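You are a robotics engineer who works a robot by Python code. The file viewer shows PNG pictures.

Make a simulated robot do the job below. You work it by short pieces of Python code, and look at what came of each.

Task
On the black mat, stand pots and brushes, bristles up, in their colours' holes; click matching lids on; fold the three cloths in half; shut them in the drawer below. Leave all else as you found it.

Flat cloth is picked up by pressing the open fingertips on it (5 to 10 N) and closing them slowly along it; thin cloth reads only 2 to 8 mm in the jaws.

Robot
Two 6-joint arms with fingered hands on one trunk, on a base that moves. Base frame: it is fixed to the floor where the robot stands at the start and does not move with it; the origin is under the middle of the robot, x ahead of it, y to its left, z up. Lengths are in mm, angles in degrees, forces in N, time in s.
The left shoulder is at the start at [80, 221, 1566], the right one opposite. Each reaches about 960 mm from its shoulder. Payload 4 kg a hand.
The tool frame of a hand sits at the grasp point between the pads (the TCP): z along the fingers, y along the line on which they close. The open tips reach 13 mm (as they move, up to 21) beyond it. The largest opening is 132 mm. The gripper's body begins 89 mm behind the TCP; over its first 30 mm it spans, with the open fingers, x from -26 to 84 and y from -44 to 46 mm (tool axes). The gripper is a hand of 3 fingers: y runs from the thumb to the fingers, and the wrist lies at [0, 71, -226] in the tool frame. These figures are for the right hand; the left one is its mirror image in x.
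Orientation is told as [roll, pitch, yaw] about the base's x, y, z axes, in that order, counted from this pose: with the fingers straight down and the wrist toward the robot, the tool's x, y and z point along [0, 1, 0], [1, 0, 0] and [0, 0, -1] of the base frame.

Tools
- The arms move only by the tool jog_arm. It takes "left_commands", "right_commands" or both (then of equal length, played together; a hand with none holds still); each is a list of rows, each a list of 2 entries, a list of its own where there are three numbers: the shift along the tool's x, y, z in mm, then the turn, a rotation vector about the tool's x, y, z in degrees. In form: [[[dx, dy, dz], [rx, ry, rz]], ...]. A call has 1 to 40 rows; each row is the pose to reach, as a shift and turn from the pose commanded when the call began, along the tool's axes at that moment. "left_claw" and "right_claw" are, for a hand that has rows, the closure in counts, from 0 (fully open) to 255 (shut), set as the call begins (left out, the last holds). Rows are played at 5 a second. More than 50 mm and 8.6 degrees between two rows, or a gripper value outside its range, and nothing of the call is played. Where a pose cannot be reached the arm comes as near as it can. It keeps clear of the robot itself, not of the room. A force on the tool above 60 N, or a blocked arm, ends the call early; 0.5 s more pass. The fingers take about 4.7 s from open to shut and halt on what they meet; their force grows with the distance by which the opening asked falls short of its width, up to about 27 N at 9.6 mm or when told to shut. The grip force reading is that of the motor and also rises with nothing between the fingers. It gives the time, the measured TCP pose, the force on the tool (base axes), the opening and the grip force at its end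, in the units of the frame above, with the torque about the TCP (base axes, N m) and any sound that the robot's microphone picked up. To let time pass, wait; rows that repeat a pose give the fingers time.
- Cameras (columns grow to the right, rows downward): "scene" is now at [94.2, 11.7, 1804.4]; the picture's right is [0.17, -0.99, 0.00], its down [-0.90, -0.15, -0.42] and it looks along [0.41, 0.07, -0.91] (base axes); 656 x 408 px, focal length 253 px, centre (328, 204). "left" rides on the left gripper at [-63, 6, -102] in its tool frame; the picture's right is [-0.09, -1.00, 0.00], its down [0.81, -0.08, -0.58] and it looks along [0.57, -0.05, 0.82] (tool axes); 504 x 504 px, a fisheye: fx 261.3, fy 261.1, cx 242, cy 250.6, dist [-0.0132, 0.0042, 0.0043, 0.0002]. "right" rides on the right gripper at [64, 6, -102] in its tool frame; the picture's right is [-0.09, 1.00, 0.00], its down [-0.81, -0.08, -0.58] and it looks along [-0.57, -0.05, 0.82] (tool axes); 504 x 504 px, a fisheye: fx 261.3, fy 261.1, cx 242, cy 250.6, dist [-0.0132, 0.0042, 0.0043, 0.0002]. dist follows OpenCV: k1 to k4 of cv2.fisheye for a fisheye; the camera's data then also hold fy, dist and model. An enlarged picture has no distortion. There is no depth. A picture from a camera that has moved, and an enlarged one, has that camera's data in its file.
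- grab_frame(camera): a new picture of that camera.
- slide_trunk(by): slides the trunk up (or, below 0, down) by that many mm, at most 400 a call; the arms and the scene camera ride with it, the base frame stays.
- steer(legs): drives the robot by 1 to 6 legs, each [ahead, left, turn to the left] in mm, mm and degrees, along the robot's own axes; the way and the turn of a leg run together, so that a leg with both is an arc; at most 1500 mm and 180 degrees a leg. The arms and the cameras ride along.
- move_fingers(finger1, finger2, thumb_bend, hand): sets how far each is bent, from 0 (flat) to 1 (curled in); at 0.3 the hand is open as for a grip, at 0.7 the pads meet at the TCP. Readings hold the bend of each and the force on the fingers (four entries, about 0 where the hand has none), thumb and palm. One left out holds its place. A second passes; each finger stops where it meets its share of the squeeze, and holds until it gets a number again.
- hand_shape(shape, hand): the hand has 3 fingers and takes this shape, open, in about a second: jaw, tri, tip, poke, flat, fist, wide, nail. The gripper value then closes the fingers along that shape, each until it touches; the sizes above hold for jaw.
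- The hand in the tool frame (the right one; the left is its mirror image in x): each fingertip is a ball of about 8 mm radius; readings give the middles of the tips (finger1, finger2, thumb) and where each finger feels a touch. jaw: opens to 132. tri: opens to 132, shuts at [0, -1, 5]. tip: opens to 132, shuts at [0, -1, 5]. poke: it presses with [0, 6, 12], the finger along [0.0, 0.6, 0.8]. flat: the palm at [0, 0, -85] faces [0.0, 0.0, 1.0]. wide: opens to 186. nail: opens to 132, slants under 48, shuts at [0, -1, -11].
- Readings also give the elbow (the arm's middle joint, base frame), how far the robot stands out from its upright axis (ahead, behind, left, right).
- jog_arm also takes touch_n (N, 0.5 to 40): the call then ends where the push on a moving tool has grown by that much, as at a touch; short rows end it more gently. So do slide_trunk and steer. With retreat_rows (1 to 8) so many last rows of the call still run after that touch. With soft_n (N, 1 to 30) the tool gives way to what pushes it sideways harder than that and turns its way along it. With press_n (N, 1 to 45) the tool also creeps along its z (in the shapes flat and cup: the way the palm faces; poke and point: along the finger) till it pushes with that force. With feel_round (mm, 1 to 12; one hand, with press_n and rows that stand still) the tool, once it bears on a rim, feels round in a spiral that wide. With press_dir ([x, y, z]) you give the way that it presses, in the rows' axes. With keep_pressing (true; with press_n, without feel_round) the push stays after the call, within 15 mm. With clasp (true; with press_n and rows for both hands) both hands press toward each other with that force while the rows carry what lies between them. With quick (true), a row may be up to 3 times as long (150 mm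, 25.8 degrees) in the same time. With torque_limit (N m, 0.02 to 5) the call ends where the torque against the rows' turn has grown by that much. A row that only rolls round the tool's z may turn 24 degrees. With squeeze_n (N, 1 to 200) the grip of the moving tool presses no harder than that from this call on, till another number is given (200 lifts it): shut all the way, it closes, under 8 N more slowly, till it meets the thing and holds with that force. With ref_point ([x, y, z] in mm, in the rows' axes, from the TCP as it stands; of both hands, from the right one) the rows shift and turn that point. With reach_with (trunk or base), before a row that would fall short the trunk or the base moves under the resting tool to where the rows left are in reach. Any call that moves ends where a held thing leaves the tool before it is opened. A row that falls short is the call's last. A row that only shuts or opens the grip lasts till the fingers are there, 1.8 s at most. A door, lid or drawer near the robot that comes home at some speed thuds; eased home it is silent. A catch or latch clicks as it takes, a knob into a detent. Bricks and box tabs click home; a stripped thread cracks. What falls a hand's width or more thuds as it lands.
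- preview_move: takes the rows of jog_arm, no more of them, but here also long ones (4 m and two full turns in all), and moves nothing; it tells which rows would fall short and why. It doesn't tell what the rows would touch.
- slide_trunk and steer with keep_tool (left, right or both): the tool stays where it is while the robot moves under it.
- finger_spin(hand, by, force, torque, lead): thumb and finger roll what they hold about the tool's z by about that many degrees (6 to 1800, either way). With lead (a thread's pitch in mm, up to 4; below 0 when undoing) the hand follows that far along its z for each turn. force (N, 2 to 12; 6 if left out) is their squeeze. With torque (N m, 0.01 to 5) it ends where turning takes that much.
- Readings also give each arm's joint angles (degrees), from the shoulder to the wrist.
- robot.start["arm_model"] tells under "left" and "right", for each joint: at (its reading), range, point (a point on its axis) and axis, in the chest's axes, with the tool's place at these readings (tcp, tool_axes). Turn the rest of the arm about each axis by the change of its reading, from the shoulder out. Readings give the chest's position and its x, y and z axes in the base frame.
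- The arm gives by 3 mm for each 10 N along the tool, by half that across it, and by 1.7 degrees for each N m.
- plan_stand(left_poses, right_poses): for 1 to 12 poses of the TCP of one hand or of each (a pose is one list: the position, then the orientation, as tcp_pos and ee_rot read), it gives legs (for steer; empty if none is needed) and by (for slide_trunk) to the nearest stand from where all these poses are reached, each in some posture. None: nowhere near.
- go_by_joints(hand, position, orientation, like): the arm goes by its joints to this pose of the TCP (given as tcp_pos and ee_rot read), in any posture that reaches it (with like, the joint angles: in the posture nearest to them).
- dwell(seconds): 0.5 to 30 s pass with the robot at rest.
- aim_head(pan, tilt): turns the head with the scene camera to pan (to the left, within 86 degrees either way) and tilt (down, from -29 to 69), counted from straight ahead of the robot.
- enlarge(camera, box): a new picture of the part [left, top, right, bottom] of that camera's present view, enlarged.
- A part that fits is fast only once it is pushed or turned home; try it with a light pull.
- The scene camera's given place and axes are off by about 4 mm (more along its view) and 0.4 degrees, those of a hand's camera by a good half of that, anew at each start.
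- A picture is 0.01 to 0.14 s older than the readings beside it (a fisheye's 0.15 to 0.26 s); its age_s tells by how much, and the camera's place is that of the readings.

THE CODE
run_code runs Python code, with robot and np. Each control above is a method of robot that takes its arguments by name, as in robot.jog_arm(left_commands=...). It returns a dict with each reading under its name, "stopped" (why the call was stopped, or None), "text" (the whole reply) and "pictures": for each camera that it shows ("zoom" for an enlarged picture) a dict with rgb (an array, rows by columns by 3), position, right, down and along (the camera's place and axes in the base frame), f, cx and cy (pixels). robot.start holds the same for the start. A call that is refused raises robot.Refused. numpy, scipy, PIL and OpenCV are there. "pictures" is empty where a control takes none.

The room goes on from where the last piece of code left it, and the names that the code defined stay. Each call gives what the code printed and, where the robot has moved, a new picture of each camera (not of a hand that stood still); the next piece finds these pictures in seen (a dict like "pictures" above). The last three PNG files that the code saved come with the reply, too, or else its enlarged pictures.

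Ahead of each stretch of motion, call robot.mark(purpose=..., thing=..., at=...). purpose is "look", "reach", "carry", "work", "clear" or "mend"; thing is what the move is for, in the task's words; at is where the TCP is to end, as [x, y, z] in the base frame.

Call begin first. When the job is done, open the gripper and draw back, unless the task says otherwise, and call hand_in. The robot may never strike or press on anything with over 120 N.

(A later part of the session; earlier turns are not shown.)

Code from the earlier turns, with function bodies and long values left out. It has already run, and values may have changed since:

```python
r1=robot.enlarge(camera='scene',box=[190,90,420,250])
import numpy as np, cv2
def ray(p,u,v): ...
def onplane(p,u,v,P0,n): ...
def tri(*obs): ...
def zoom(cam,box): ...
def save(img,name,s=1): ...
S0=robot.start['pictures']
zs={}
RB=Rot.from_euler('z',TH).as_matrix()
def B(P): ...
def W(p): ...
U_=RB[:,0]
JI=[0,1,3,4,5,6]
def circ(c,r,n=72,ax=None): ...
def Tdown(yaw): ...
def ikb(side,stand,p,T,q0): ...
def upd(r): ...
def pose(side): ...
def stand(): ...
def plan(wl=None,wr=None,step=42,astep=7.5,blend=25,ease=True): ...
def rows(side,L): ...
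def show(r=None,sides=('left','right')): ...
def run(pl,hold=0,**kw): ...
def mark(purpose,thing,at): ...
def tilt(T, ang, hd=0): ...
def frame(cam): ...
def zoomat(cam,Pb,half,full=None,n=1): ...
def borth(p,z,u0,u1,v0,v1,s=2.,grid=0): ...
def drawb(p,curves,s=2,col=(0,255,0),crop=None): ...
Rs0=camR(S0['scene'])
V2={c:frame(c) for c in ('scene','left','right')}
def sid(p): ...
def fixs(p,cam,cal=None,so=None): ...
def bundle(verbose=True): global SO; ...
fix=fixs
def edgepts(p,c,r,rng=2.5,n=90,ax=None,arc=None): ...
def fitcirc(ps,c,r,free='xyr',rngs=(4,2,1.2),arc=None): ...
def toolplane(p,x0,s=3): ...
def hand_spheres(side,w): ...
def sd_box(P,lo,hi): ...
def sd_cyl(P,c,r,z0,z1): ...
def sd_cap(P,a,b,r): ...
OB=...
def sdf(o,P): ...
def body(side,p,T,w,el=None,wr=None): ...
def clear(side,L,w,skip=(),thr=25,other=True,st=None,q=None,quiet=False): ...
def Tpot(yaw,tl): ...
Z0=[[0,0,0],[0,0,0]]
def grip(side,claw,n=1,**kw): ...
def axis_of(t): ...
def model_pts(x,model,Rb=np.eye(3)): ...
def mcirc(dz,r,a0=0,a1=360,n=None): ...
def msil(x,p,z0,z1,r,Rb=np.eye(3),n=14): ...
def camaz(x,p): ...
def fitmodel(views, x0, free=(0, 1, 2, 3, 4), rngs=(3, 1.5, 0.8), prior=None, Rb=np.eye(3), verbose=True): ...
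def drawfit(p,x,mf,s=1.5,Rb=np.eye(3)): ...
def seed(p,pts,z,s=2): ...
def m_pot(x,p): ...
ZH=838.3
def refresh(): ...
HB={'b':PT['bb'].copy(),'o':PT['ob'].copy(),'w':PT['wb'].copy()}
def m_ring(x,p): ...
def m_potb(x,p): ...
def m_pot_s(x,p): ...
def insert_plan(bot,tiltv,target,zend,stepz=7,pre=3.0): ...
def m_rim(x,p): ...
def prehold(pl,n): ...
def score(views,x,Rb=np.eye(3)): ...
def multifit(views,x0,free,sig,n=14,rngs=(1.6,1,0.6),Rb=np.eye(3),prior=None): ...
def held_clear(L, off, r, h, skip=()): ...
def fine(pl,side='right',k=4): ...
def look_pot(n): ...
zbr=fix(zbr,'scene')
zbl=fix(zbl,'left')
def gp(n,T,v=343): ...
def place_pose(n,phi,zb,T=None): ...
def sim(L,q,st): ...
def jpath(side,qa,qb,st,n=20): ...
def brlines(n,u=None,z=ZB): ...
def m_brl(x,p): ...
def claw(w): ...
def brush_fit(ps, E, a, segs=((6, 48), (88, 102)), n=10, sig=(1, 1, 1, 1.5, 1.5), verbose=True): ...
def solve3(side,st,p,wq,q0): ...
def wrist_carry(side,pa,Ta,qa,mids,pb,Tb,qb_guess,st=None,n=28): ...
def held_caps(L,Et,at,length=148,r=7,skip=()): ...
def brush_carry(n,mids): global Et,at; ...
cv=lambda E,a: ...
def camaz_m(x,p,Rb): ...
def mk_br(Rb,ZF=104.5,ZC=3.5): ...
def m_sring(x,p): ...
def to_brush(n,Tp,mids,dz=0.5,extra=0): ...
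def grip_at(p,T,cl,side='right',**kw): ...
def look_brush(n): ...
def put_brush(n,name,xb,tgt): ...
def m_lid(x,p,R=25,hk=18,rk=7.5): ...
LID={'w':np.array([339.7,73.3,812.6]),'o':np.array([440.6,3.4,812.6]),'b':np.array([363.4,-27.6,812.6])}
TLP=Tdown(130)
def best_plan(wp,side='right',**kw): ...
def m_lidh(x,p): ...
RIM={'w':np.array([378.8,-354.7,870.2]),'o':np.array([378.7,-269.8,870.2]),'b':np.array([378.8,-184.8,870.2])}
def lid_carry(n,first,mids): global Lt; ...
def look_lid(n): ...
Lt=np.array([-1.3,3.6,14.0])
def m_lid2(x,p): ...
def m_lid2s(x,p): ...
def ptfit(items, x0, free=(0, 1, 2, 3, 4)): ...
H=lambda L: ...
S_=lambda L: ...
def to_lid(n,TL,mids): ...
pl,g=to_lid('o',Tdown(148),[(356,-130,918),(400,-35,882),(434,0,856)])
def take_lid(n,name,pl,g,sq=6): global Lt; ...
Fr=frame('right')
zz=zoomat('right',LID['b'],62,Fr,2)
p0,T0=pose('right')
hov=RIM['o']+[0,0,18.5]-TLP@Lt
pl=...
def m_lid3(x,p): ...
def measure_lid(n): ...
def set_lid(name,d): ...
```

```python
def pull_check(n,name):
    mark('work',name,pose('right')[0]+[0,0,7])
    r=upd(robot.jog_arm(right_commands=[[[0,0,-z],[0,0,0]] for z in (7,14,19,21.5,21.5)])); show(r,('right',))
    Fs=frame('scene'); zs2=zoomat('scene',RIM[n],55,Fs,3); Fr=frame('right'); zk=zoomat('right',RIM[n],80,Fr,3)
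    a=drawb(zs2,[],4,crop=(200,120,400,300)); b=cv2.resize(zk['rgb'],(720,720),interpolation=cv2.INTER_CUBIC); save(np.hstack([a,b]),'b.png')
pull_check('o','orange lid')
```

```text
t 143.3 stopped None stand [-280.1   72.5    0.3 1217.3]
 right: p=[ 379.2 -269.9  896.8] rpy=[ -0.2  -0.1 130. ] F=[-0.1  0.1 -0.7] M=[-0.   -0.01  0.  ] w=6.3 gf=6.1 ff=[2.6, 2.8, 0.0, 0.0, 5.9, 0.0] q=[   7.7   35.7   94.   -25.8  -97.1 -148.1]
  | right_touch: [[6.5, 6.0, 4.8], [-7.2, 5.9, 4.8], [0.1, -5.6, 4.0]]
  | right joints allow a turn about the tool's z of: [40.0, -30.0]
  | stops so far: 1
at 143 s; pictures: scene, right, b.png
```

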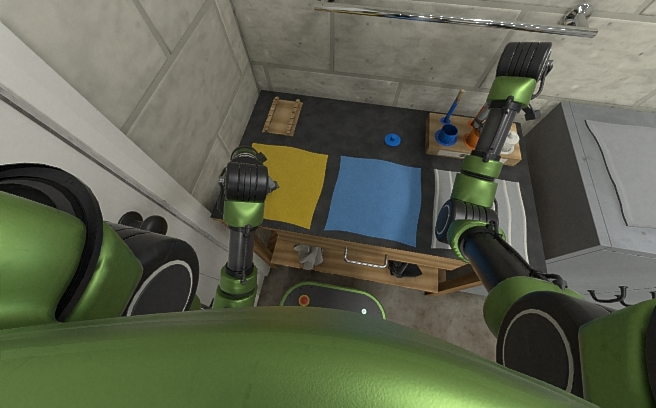

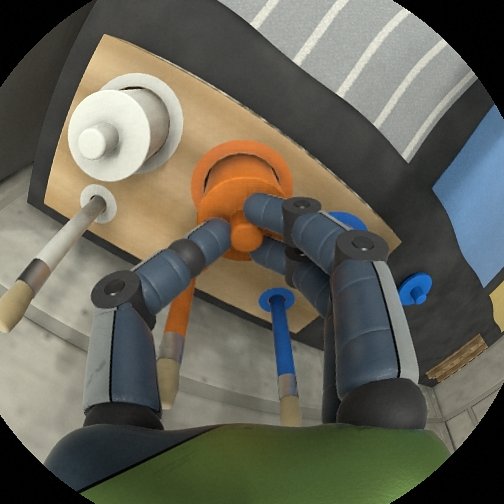

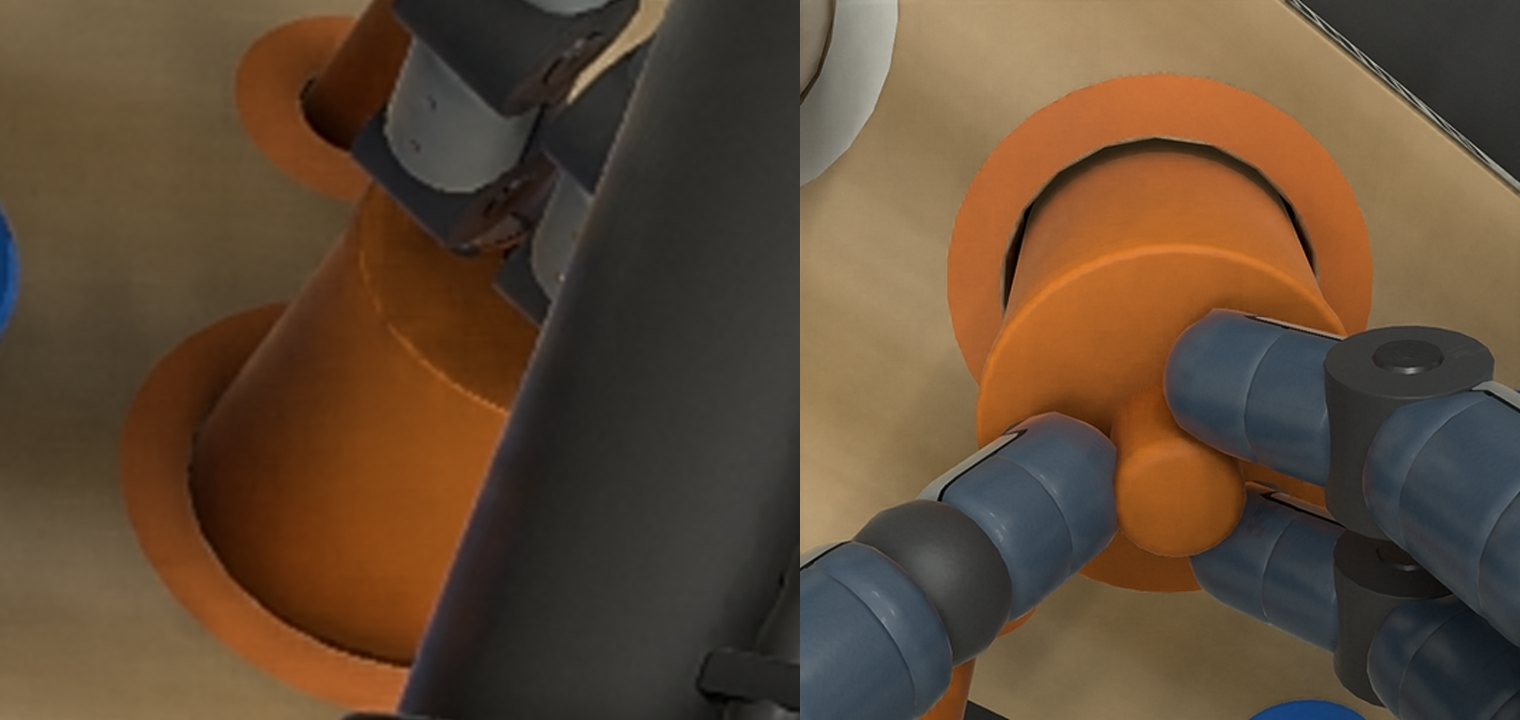

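```python
def set_back(n,name):
    dz=pose('right')[0][2]-889.3
    mark('work',name,pose('right')[0]-[0,0,dz])
    r=upd(robot.jog_arm(right_commands=[[[0,0,z],[0,0,0]] for z in (dz*.6,dz)])); show(r,('right',))
    mark('clear',name,pose('right')[0]); r=grip('right',claw(28))
    OB['pot'+n]=('cyl',RIM[n].copy(),25,810,874.5); OB['knob'+n]=('cyl',RIM[n].copy(),8,810,890.5); OB.pop('lid'+n)
set_back('o','orange lid')
LID['b']=np.array([363.4,-27.6,812.6])
pl,g=to_lid('b',Tdown(132),[(364,-110,915),(362,-40,868)])
ok=take_lid('b','blue lid',pl,g)
```

```text
t 144.1 stopped None stand [-280.    72.4    0.3 1217.4]
 right: p=[ 378.9 -270.1  889.9] rpy=[ -0.2  -0.1 130. ] F=[ 0.3 -0.7  0.2] M=[0.13 0.05 0.01] w=6.3 gf=5.9 ff=[2.8, 2.8, 0.1, 0.0, 5.8, 0.0] q=[   7.7   35.1   93.8  -25.8  -96.3 -147.7]
  | right_touch: [[6.2, 5.9, 4.6], [-7.1, 6.0, 5.2], [0.5, -6.1, 4.0]]
  | right joints allow a turn about the tool's z of: [40.0, -30.0]
  | stops so far: 1
t 145.2 stopped None stand [-280.1   72.5    0.3 1217.4]
 right: p=[ 379.  -270.3  890. ] rpy=[ -0.2  -0.1 130. ] F=[ 0.3 -0.5  0.3] M=[0.07 0.06 0.  ] w=28.4 gf=0.0 ff=[0.1, 0.0, 0.0, 0.0, 0.0, 0.0] q=[   7.7   35.1   93.8  -25.8  -96.3 -147.8]
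  | right joints allow a turn about the tool's z of: [40.0, -30.0]
  | stops so far: 1
[[12.1, 22.1, 4.4], [-10.9, 21.9, 4.9], [-0.1, -23.4, 3.9]]
 right n=20 ikerr=0.0 qmin=[ -18.   32.   87.  -37. -106. -149.] qmax=[   8.   37.   98.  -26.  -97. -126.] dq=2 {'lidb': (3.6, 'tip', 19), 'knobb': (7.7, 'tip', 17), 'knobo': (8.1, 'tip', 0), 'mat': (13.2, 'tip', 19), 'poto': (13.8, 'tip', 0), 'bro': (22.1, 'fing', 3)}
t 148.1 stopped None stand [-280.2   73.3    0.3 1217.4]
 right: p=[364.9 -28.7 828.9] rpy=[  0.1  -0.1 131.7] F=[ 0.  -0.3  0. ] M=[0.08 0.02 0.01] w=28.7 gf=0.1 ff=[0.1, 0.0, 0.1, 0.1, 0.0, 0.0] q=[ -18.    31.8   88.   -36.7  -99.2 -126.2]
  | right joints allow a turn about the tool's z of: [30.0, -50.0]
  | stops so far: 1
  score 5.67 [363.44 -27.62 812.6    0.     0.  ]
  score 5.67 [363.44 -27.63 812.6    0.     0.  ]
  score 5.67 [363.44 -27.63 812.6    0.     0.  ]
t 149.8 stopped None stand [-280.7   73.5    0.3 1217.4]
 right: p=[365.3 -30.8 827.1] rpy=[  0.   -0.1 131.7] F=[-0.3  0.6  3.4] M=[0.02 0.02 0.  ] w=4.3 gf=6.9 ff=[3.0, 4.9, 0.1, 0.0, 7.6, 0.1] q=[ -17.7   31.6   87.9  -36.5  -98.8 -126.2]
  | right_touch: [[5.8, 6.1, 6.1], [-8.5, 7.4, 8.8], [-0.2, -7.1, 6.8]]
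  | right joints allow a turn about the tool's z of: [30.0, -50.0]
  | stops so far: 1
[[11.9, 10.2, 4.4], [-11.4, 11.5, 5.3], [0.1, -12.5, 3.9]]
  score 5.54 [364.3  -28.67 812.6    0.     0.  ]
  score 5.54 [364.3  -28.67 812.6    0.     0.  ]
  score 5.53 [364.3  -28.67 812.6    0.     0.  ]
in tool [-0.6  2.2 14.5]
at 150 s; pictures: scene, right, a.png
```

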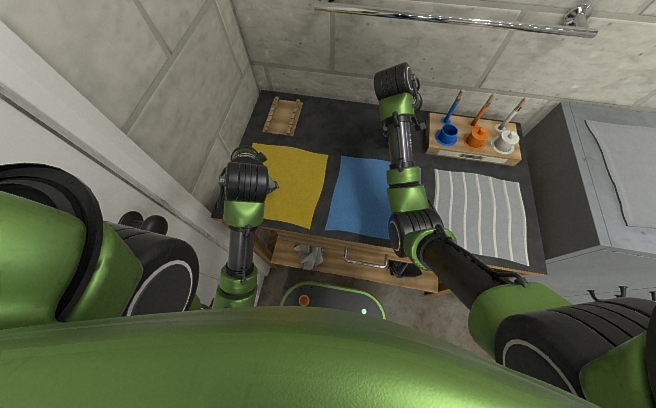

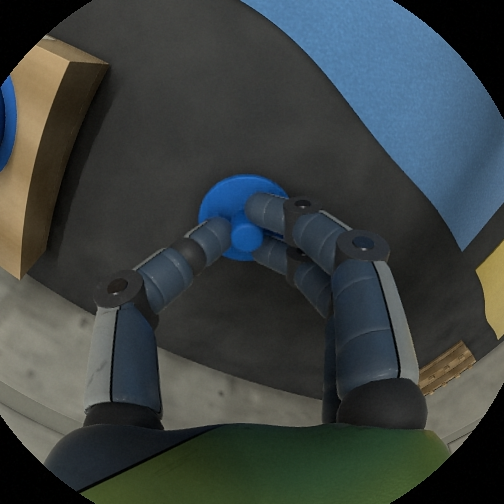

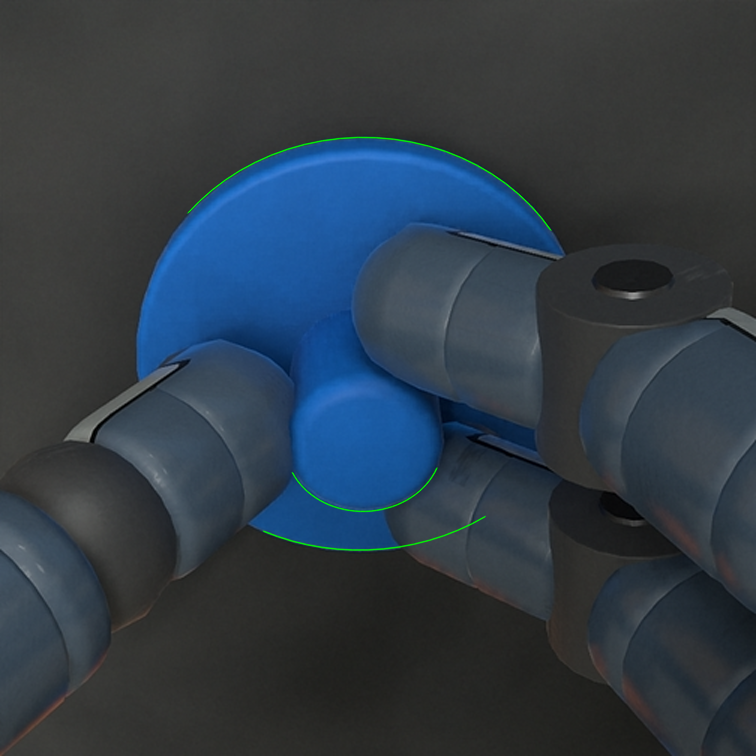

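```python
p0,T0=pose('right'); hov=RIM['b']+[0,0.6,19.5]-TLP@Lt
pl=plan(wr=[(p0+[0,-3,45],T0),((370,-110,922),TLP),(hov+[-2,10,15],TLP),(hov,TLP)],blend=16,step=40)
clear('right',fine(pl,k=2),10,skip=['lidb','knobb','mat']); held_clear(fine(pl),Lt+[0,0,12.3],25,12,skip=['lidb','knobb','mat'])
mark('carry','blue lid',hov); r=run(pl,hold=2)
def m_lid3(x,p):
    a=camaz(x,p); return [mcirc(-0.4,24.7,a-35,a+60),mcirc(-0.4,25,a+160,a+183),mcirc(15.5,7.8,a+135,a+225)]
xl,xp=measure_lid('b')
```

```text
right n=14 ikerr=0.0 qmin=[ -18.   33.   88.  -37. -106. -143.] qmax=[  -1.   37.   95.  -31. -100. -127.] dq=2 {'potb': (20.7, 'tip', 13), 'brb': (21.3, 'fing', 10)}
 held {'potb': (6.9, 27)}
t 151.8 stopped None stand [-280.1   72.8    0.3 1217.4]
 right: p=[ 380.1 -186.4  903.4] rpy=[  0.2   0.3 130.2] F=[-0.  -0.2 -0.1] M=[0.05 0.01 0.01] w=4.6 gf=6.3 ff=[2.8, 3.2, 0.0, 0.1, 6.9, 0.0] q=[  -1.4   35.8   95.1  -31.1 -101.2 -142.9]
  | right_touch: [[6.6, 6.0, 5.7], [-7.2, 6.9, 5.7], [0.8, -5.8, 5.1]]
  | right joints allow a turn about the tool's z of: [30.0, -30.0]
  | stops so far: 1
  score 6.6 [ 377.33 -185.27  891.84    1.89    0.91]
  score 6.6 [ 377.35 -185.3   891.84    1.53    0.81]
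  score 6.6 [ 377.41 -185.46  891.88    0.66    0.43]
  score 8.43 [ 379.18 -185.21  838.3     0.      0.  ]
  score 8.43 [ 379.17 -185.21  838.3     0.      0.  ]
  score 8.43 [ 379.17 -185.21  838.3     0.      0.  ]
  score 6.28 [ 379.08 -183.79  870.2     0.      0.  ]
  score 6.28 [ 379.08 -183.79  870.2     0.      0.  ]
  score 6.27 [ 379.08 -183.79  870.2     0.      0.  ]
pred [ 379.2 -184.4  888.9]
at 152 s; pictures: scene, right, a.png, b.png
```

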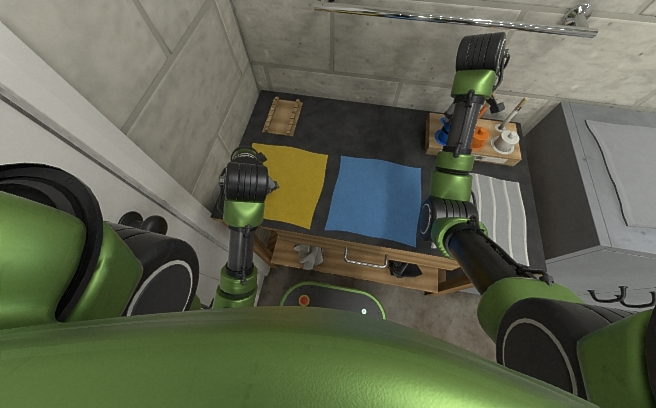

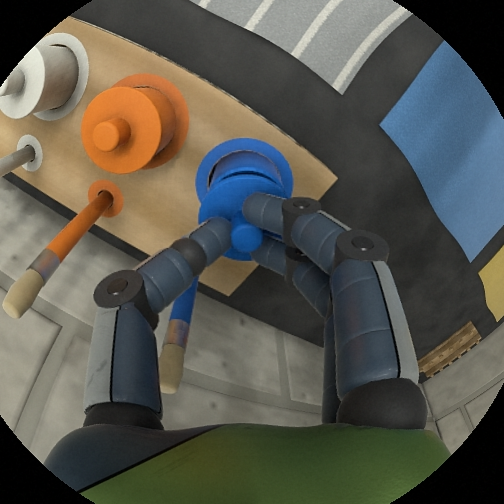

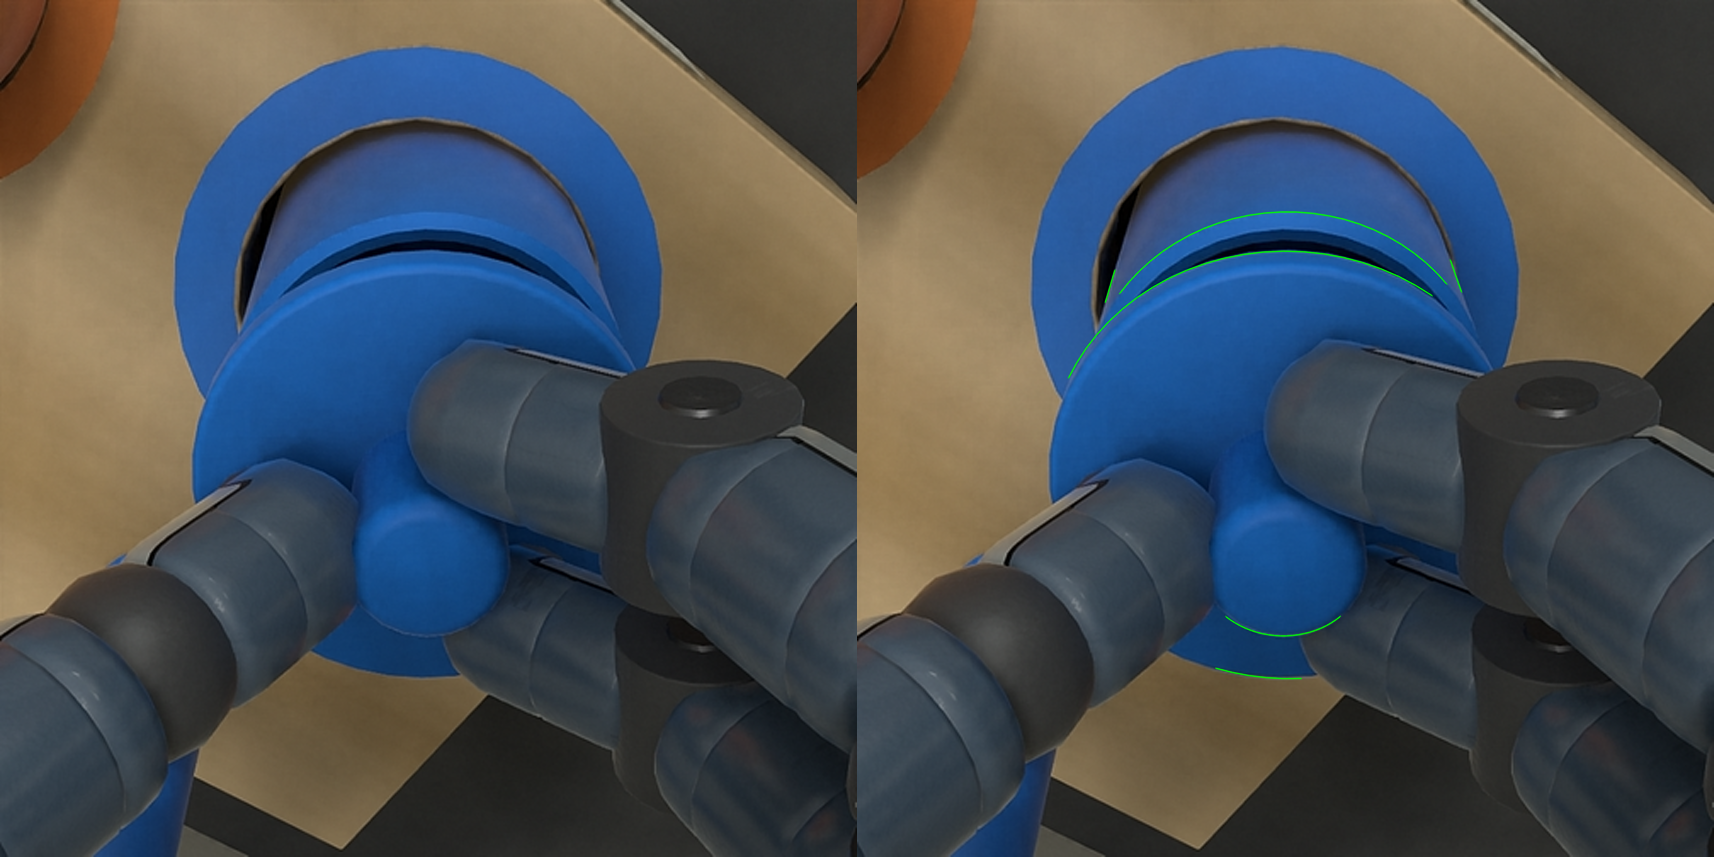

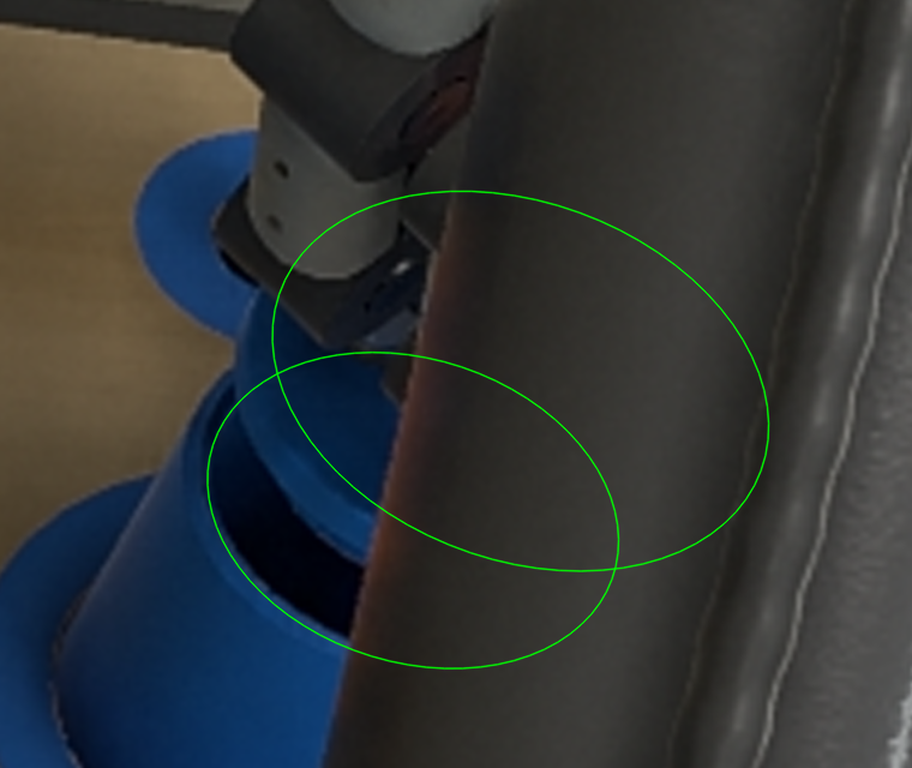

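```python
ok=set_lid('blue lid',(-0.1,0.3)); print(ok)
if ok: pull_check('b','blue lid')
```

```text
t 153.1 stopped None stand [-280.3   72.9    0.3 1217.4]
 right: p=[ 380.  -186.   890.2] rpy=[  0.1   0.3 130.2] F=[-0.6 -0.3  3.1] M=[ 0.11 -0.03  0.03] w=4.6 gf=5.9 ff=[2.9, 4.9, 0.1, 0.1, 8.0, 0.0] q=[  -1.5   34.6   94.6  -31.   -99.7 -141.9]
  | right_touch: [[6.2, 5.4, 4.5], [-8.6, 7.6, 8.9], [-0.6, -7.6, 6.6]]
  | right joints allow a turn about the tool's z of: [30.0, -30.0]
  | stops so far: 1
t 154.7 stopped None stand [-283.3   73.8    0.3 1217.5]
 right: p=[ 380.2 -185.8  888.2] rpy=[ -0.2   0.8 130.2] F=[-2.6 -0.2 24.2] M=[-0.02  0.08  0.  ] w=6.6 gf=5.5 ff=[7.0, 11.6, 0.0, 0.0, 18.3, 0.0] q=[  -1.5   34.3   94.2  -31.1  -98.8 -141.4]
  | right_touch: [[10.7, 7.1, 9.8], [-8.7, 8.4, 11.3], [0.9, -10.4, 10.0]]
  | right joints allow a turn about the tool's z of: [40.0, -30.0]
  | heard: snap
  | stops so far: 1
True
t 155.9 stopped None stand [-280.1   72.8    0.3 1217.3]
 right: p=[ 379.9 -186.2  896.9] rpy=[  0.1   0.3 130.2] F=[ 0.   0.  -0.9] M=[0.01 0.01 0.  ] w=5.6 gf=5.4 ff=[2.7, 3.5, 0.1, 0.1, 6.6, 0.0] q=[  -1.5   35.1   94.9  -31.1 -100.5 -142.4]
  | right_touch: [[5.5, 6.3, 4.9], [-7.2, 6.8, 6.2], [1.0, -5.2, 4.5]]
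  | right joints allow a turn about the tool's z of: [30.0, -30.0]
  | stops so far: 1
at 156 s; pictures: scene, right, b.png
```

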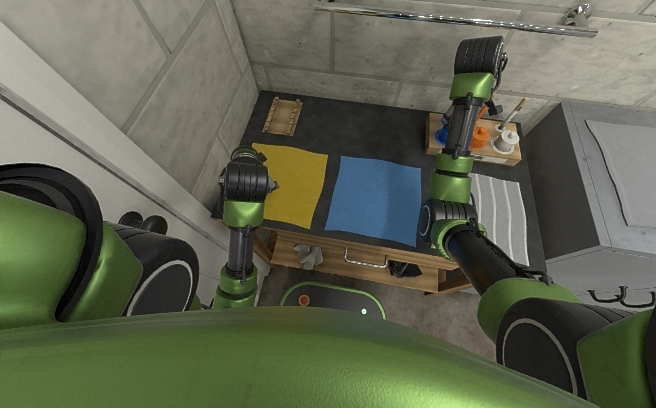

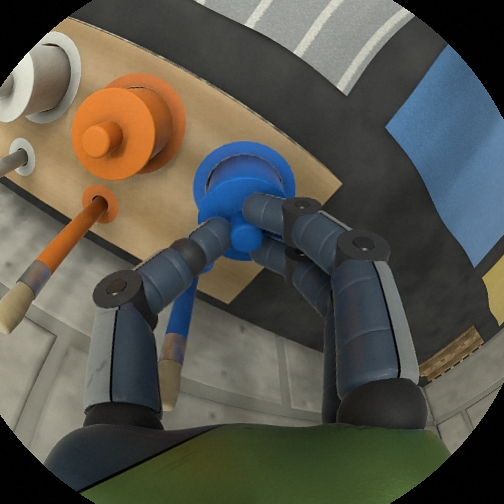

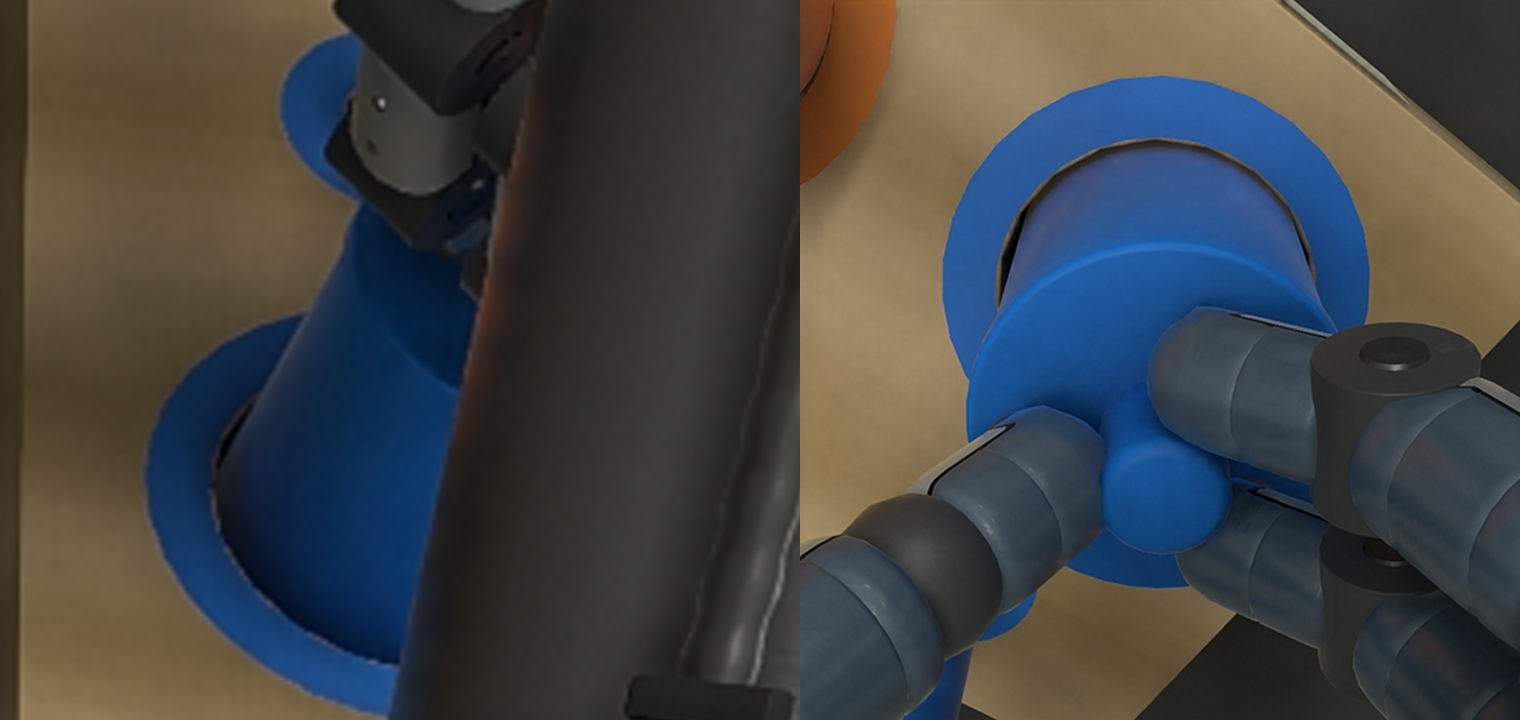

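```python
set_back('b','blue lid')
Fs=frame('scene'); zd=zoomat('scene',(-10,0,745),130,Fs,3); save(zd,'a.png',2)
zkn=zoomat('scene',(-100,430,1020),60,Fs,2); save(zkn,'b.png',1.3)
S0f=fix(dict(S0['scene'],Rbase=Rs0),'scene'); wf=fix(dict(zs['wide'],Rbase=Rs0),'scene')
print('knob',B(tri((wf,263/2,681/2),(Fs,154,224),(fix(V2['scene'],'scene'),213,258))[0]))
save(borth(fix(dict(r1['pictures']['zoom'],Rbase=Rs0),'scene'),802.5,-60,320,-460,470,1.5,50),'c.png')
```

```text
t 156.6 stopped None stand [-280.    72.8    0.3 1217.4]
 right: p=[ 380.  -185.6  890.1] rpy=[  0.1   0.3 130.2] F=[ 0.3  0.1 -0.3] M=[ 0.    0.06 -0.01] w=5.6 gf=6.0 ff=[2.4, 3.5, 0.0, 0.0, 6.7, 0.0] q=[  -1.5   34.6   94.6  -31.1  -99.8 -141.9]
  | right_touch: [[6.7, 6.0, 4.7], [-6.5, 6.5, 6.6], [1.8, -6.0, 5.5]]
  | right joints allow a turn about the tool's z of: [30.0, -30.0]
  | stops so far: 1
t 157.8 stopped None stand [-280.1   72.8    0.3 1217.4]
 right: p=[ 380.1 -186.   889.9] rpy=[  0.1   0.3 130.2] F=[0.2 0.3 0.8] M=[-0.01  0.04  0.  ] w=26.7 gf=0.1 ff=[0.0, 0.0, 0.1, 0.1, 0.0, 0.0] q=[  -1.5   34.6   94.5  -31.   -99.7 -141.9]
  | right joints allow a turn about the tool's z of: [30.0, -30.0]
  | stops so far: 1
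[[11.6, 22.4, 5.6], [-11.9, 21.6, 5.8], [-0.3, -23.5, 4.0]]
knob [-85.8 468.3 984.1]
at 158 s; pictures: scene, right, a.png, b.png, c.png
```

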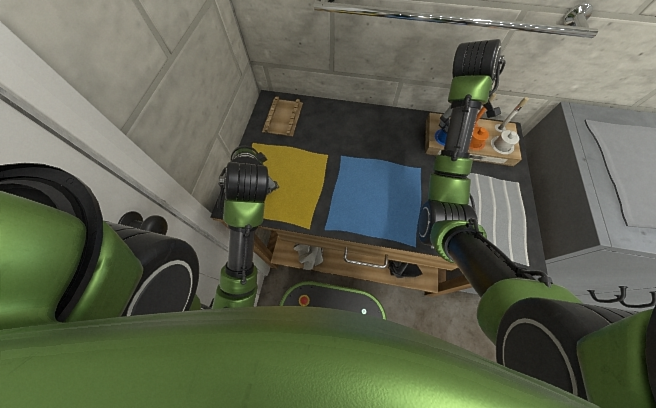

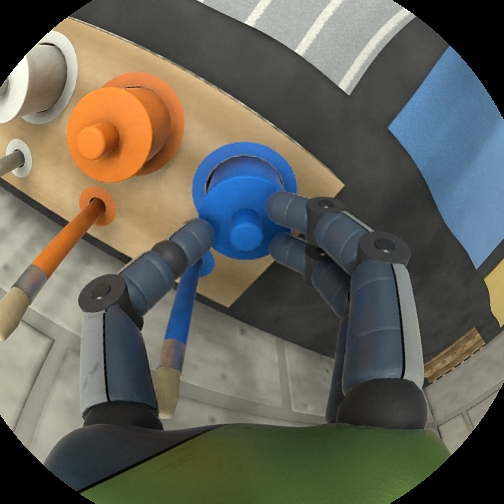

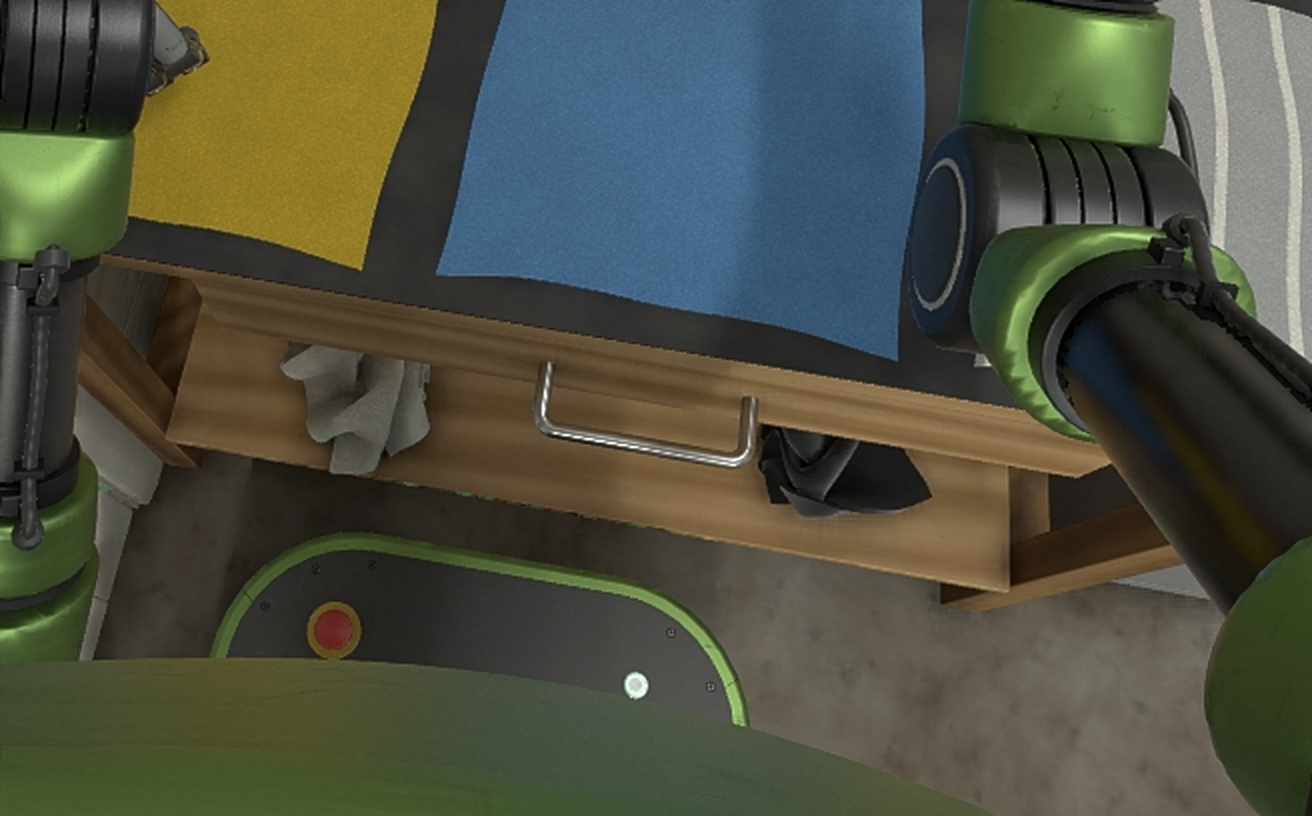

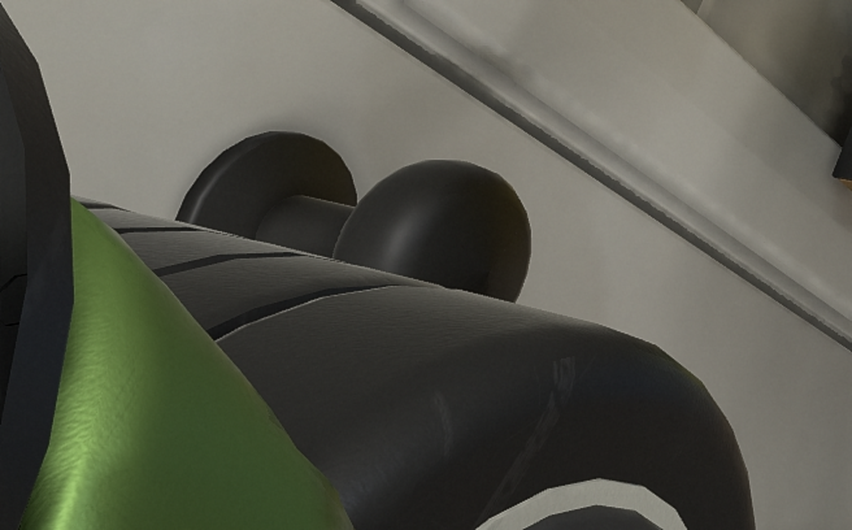

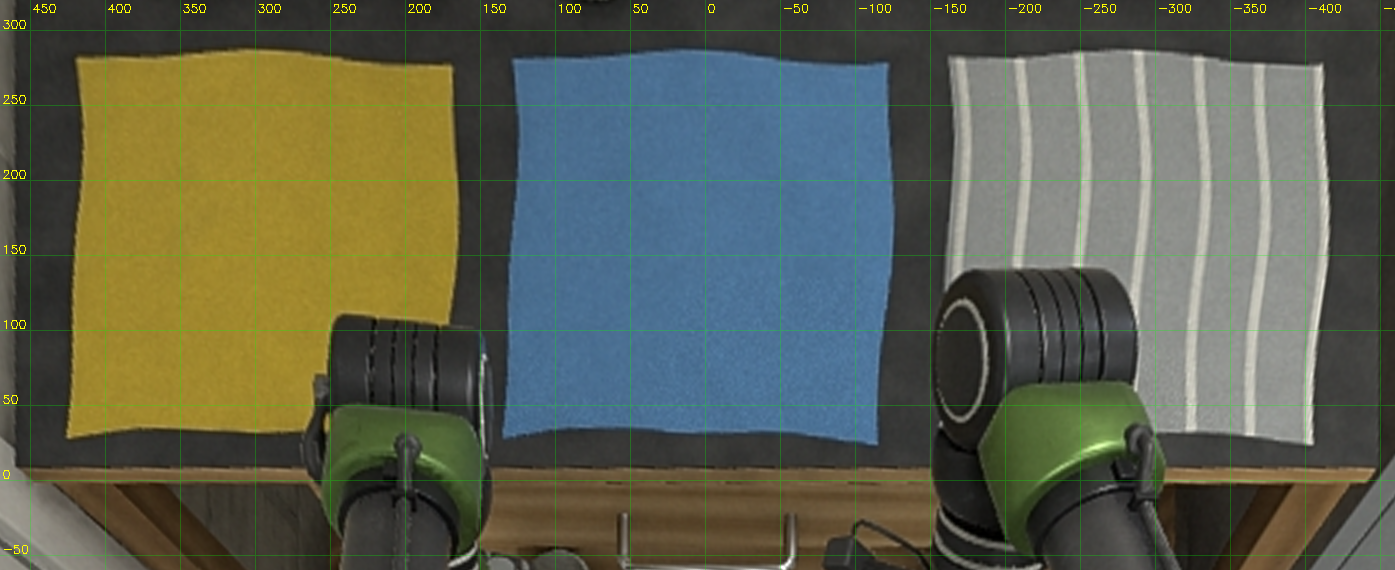

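```python
drf=fix(zs['dr'],'scene'); Rf=fix(zs['R'],'right'); Lf=fix(zs['L'],'left'); k=1/1.5
for nm,ob in dict(hR=[(drf,592*k,266*k),(Rf,104*k,354*k),(zd,743/2,460/2)],hL=[(drf,369*k,271*k),(Lf,495*k,536*k),(zd,543/2,428/2)],rR=[(drf,592*k,198*k),(Rf,200*k,315*k),(zd,751/2,400/2)],rL=[(drf,363*k,208*k),(Lf,408*k,553*k),(zd,547/2,365/2)]).items():
    X,e=tri(*ob); print(nm,B(X),e)
X,e=tri((wf,263/2,681/2),(zkn,432/1.3,250/1.3),(fix(V2['scene'],'scene'),213,258)); print('knob',B(X),e)
X,e=tri((wf,213/2,683/2),(zkn,265/1.3,215/1.3)); print('knob base',B(X),e)
for uu in (8,15): print('front',B(onplane(zd,1082/2,476/2,W([uu,0,0]),U_)),B(onplane(zd,203/2,312/2,W([uu,0,0]),U_)),B(onplane(zd,197/2,290/2,W([uu,0,0]),U_)))
CV={'y':293.,'b':3.5,'s':-286.}
def maxyaw(side,st,p,tl=0):
    sg=1 if side=='right' else -1; q=np.array([0,20,0,80,-10,-70,-150.])
    for yaw in range(130,181,2):
        q1,e,el,wr=ikb(side,st,p,tilt(Tdown(sg*yaw),tl),q)
        if e>0.5 or abs(q1[6])>167: return yaw-2,q[JI].round()
        q=q1
    return 180,q[JI].round()
for st,cs in (((-470,95,0.3,1400),'yb'),((-470,-150,0.3,1400),'sb')):
    for c in cs:
        for side,dv in (('left',85),('right',-85)):
            print(st,c,side,[maxyaw(side,st,(u,CV[c]+dv,z)) for u,z in ((156,815),(156,970),(40,830))])
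```

```text
hR [-25.9 -52.7 724.1] [1.6, 1.0, 1.0]
hL [-26.6  63.4 727.4] [1.1, 1.8, 1.1]
rR [  9.3 -54.  728. ] [0.4, 0.4, 0.2]
rL [  9.7  66.  727.1] [0.1, 0.1, 0.1]
knob [-88.7 466.9 984.6] [13.2, 5.7, 18.4]
knob base [ -92.7  487.3 1010.5] [1.4, 1.4]
front [   8.  -257.9  692.1] [  8.  276.5 718.9] [  8.  271.5 764. ]
front [  15.  -269.7  665.2] [ 15.  283.2 692.9] [ 15.  278.1 739.6]
(-470, 95, 0.3, 1400) y left [(164, array([   5.,   16.,   79.,   -8.,  -55., -167.])), (160, array([   4.,   21.,   98.,  -10.,  -80., -166.])), (160, array([   6.,   -2.,  103.,  -10.,  -63., -165.]))]
(-470, 95, 0.3, 1400) y right [(128, array([   0.,   20.,   80.,  -10.,  -70., -150.])), (180, array([ -35.,   35.,   74.,  -22.,  -76., -146.])), (180, array([ -43.,   17.,   79.,  -28.,  -68., -133.]))]
(-470, 95, 0.3, 1400) b left [(180, array([ -26.,   24.,   67.,  -19.,  -55., -149.])), (180, array([ -26.,   27.,   88.,  -16.,  -79., -157.])), (180, array([ -32.,    7.,   93.,  -22.,  -66., -145.]))]
(-470, 95, 0.3, 1400) b right [(174, array([  -6.,   15.,   80.,  -10.,  -56., -165.])), (170, array([  -7.,   20.,   99.,  -11.,  -81., -165.])), (176, array([  -8.,   -3.,  104.,   -9.,  -62., -167.]))]
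(-470, -150, 0.3, 1400) s left [(180, array([ -30.,   28.,   60.,  -23.,  -55., -143.])), (180, array([ -30.,   30.,   83.,  -19.,  -78., -152.])), (180, array([ -37.,   11.,   88.,  -25.,  -67., -140.]))]
(-470, -150, 0.3, 1400) s right [(170, array([  -1.,   15.,   80.,   -9.,  -56., -166.])), (166, array([  -2.,   20.,  100.,  -10.,  -81., -166.])), (170, array([  -2.,   -3.,  104.,   -9.,  -63., -167.]))]
(-470, -150, 0.3, 1400) b left [(168, array([   0.,   15.,   79.,   -9.,  -56., -166.])), (164, array([  -0.,   20.,   99.,  -10.,  -81., -166.])), (166, array([  -0.,   -2.,  104.,  -10.,  -63., -165.]))]
(-470, -150, 0.3, 1400) b right [(180, array([ -31.,   30.,   58.,  -24.,  -54., -140.])), (180, array([ -31.,   31.,   81.,  -20.,  -78., -151.])), (180, array([ -38.,   13.,   86.,  -26.,  -68., -138.]))]
at 158 s; pictures: none, as the robot has not moved
```

```python
Fl=frame('left'); V2f={c:fix(V2[c],c) for c in V2}
def az(p,pts):
    out=[]
    for a,b in pts:
        o,d=ray(p,a,b); o=B(o); d=d@RB; out.append((o[:2],d[:2]/np.linalg.norm(d[:2])))
    return out
def inter(L):
    A=np.zeros((2,2)); b=np.zeros(2)
    for o,d in L: M=np.eye(2)-np.outer(d,d); A+=M; b+=M@o
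    X=np.linalg.solve(A,b); return X,[round(float(np.cross(d,X-o)),1) for o,d in L]
print('corner',inter(az(wf,[(283/2,133/2),(379/2,295/2)])+az(fix(zbr,'scene'),[(340/2,10/2),(390/2,188/2)])+az(fix(zbl,'left'),[(1000/2,385/2),(870/2,278/2)])+az(V2f['right'],[(288,372),(285,280)])))
zf=zoomat('scene',(20,460,900),110,Fs,2); save(zf,'a.png',1.6)
zf2=zoom('left',[330,20,504,260]); zf2['Rbase']=Fl['Rbase']; zf2=fix(zf2,'left'); save(zf2,'b.png',1.6)
save(wf['rgb'][150:408,0:280],'c.png',3)
```

```text
corner (array([524.6, 476.8]), [-0.7, 3.0, 0.6, -0.8, -0.9, -0.3, 0.1, -1.0])
at 158 s; pictures: a.png, b.png, c.png
```

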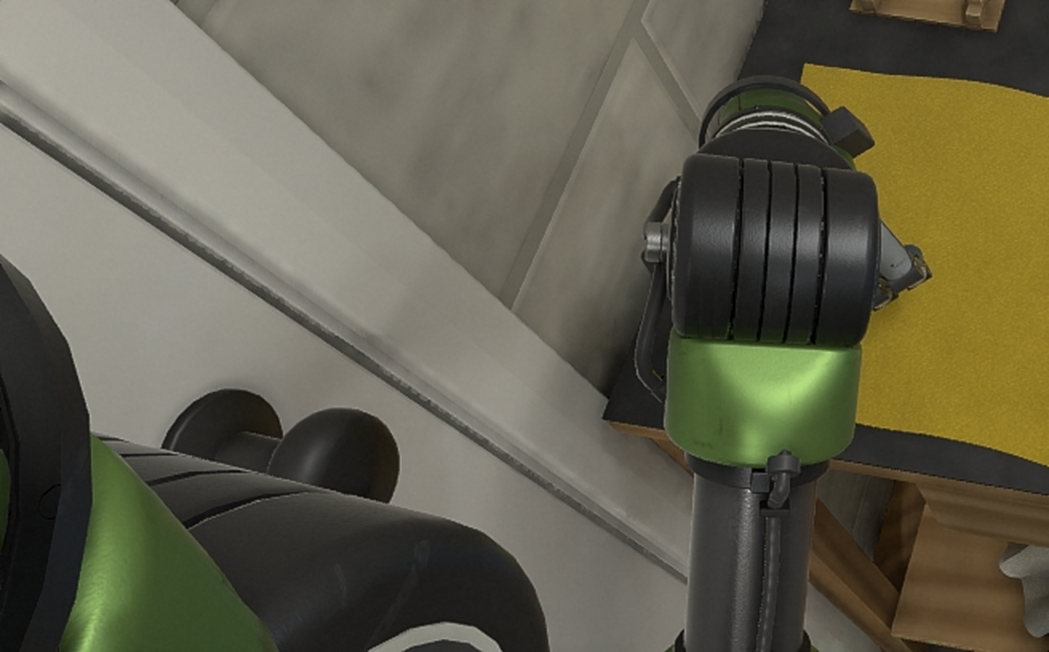

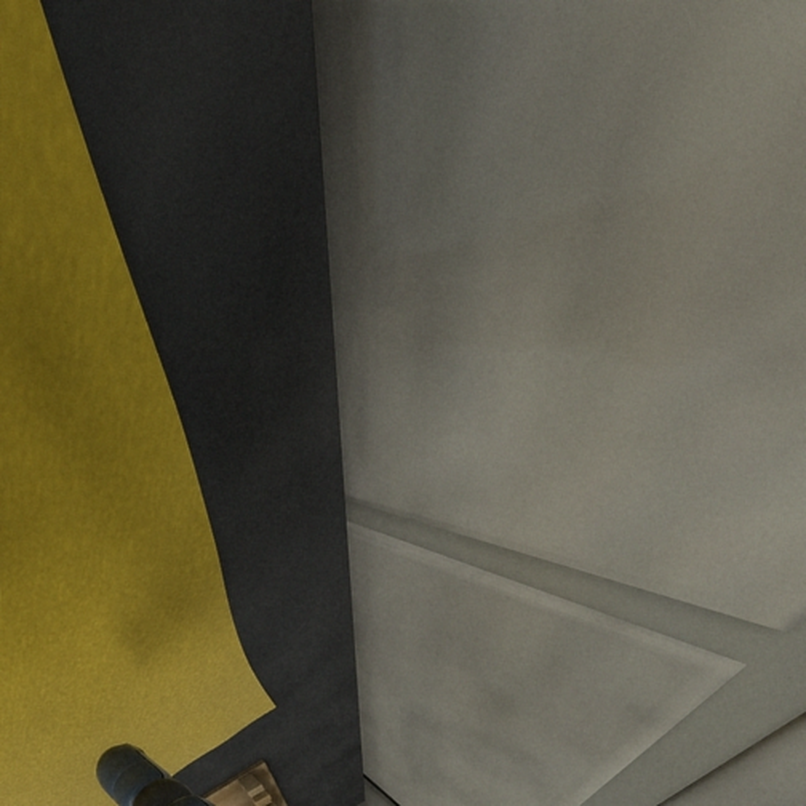

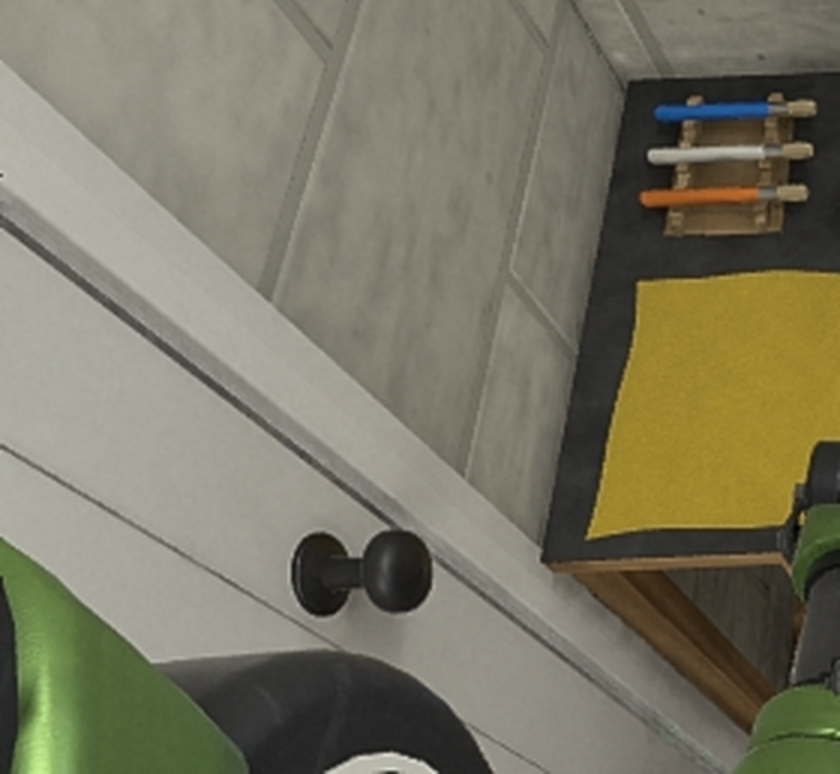

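```python
print('frame',inter(az(zf,[(160/1.6,0),(600/1.6,395/1.6)])+az(wf,[(0,150+62/3),(540/3,150+550/3)])))
OB['lwall']=('box',(-1000,476,0),(700,700,2500)); OB['dframe']=('box',(-45,460,0),(35,500,2500)); OB['knob']=('cap',(-93,487,1010),(-93,438,1010),28)
OB['mat']=('box',(6,-450,775),(520,458,800.5)); OB['dfront']=('box',(9,-262,685),(30,274,770)); OB['handle']=('cap',(-26.5,-54,727.5),(-26.5,66,727.5),6)
DT=183
for side,w in (('left',54),('right',28)):
    p,T=pose(side); s0=np.array(stand())
    for f,dz in ((0,0),(0,90),(0,DT),(.33,DT),(.66,DT),(1,DT)):
        d=np.array([-190*f,17*f,dz]); clear(side,[(p+d,T)],w,st=(s0[0]+d[0],s0[1]+d[1],s0[2],s0[3]+dz),other=False,thr=40,skip=['knobb','potb'] if dz==0 else [])
```

```text
frame (array([ 21.6, 463.8]), [-0.5, 0.5, -0.1, 0.1])
 left n=1 ikerr=0.0 qmin=[  -4.  -15.  146.  -28.  -81. -140.] qmax=[  -4.  -15.  146.  -28.  -81. -140.] dq=0 {'mat': (23.7, 'tip', 0)}
 left n=1 ikerr=0.0 qmin=[  -4.  -15.  146.  -28.  -81. -140.] qmax=[  -4.  -15.  146.  -28.  -81. -140.] dq=0 {}
 left n=1 ikerr=0.0 qmin=[  -4.  -15.  146.  -28.  -81. -140.] qmax=[  -4.  -15.  146.  -28.  -81. -140.] dq=0 {}
 left n=1 ikerr=0.0 qmin=[  -4.  -15.  146.  -28.  -81. -140.] qmax=[  -4.  -15.  146.  -28.  -81. -140.] dq=0 {}
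 left n=1 ikerr=0.0 qmin=[  -4.  -15.  146.  -28.  -81. -140.] qmax=[  -4.  -15.  146.  -28.  -81. -140.] dq=0 {}
 left n=1 ikerr=0.0 qmin=[  -4.  -15.  146.  -28.  -81. -140.] qmax=[  -4.  -15.  146.  -28.  -81. -140.] dq=0 {}
 right n=1 ikerr=0.0 qmin=[  -2.   35.   94.  -31.  -99. -142.] qmax=[  -2.   35.   94.  -31.  -99. -142.] dq=0 {'brb': (29.5, 'fing', 0), 'bro': (30.8, 'fing', 0), 'poto': (36.4, 'tip', 0), 'holder': (38.3, 'tip', 0)}
 right n=1 ikerr=0.0 qmin=[  -2.   35.   94.  -31.  -99. -142.] qmax=[  -2.   35.   94.  -31.  -99. -142.] dq=0 {'rail': (34.9, 'body', 0)}
 right n=1 ikerr=0.0 qmin=[  -2.   35.   94.  -31.  -99. -142.] qmax=[  -2.   35.   94.  -31.  -99. -142.] dq=0 {'rail': (25.1, 'fing', 0)}
 right n=1 ikerr=0.0 qmin=[  -2.   35.   94.  -31.  -99. -142.] qmax=[  -2.   35.   94.  -31.  -99. -142.] dq=0 {}
 right n=1 ikerr=0.0 qmin=[  -2.   35.   94.  -31.  -99. -142.] qmax=[  -2.   35.   94.  -31.  -99. -142.] dq=0 {}
 right n=1 ikerr=0.0 qmin=[  -2.   35.   94.  -31.  -99. -142.] qmax=[  -2.   35.   94.  -31.  -99. -142.] dq=0 {}
at 158 s; pictures: none, as the robot has not moved
```

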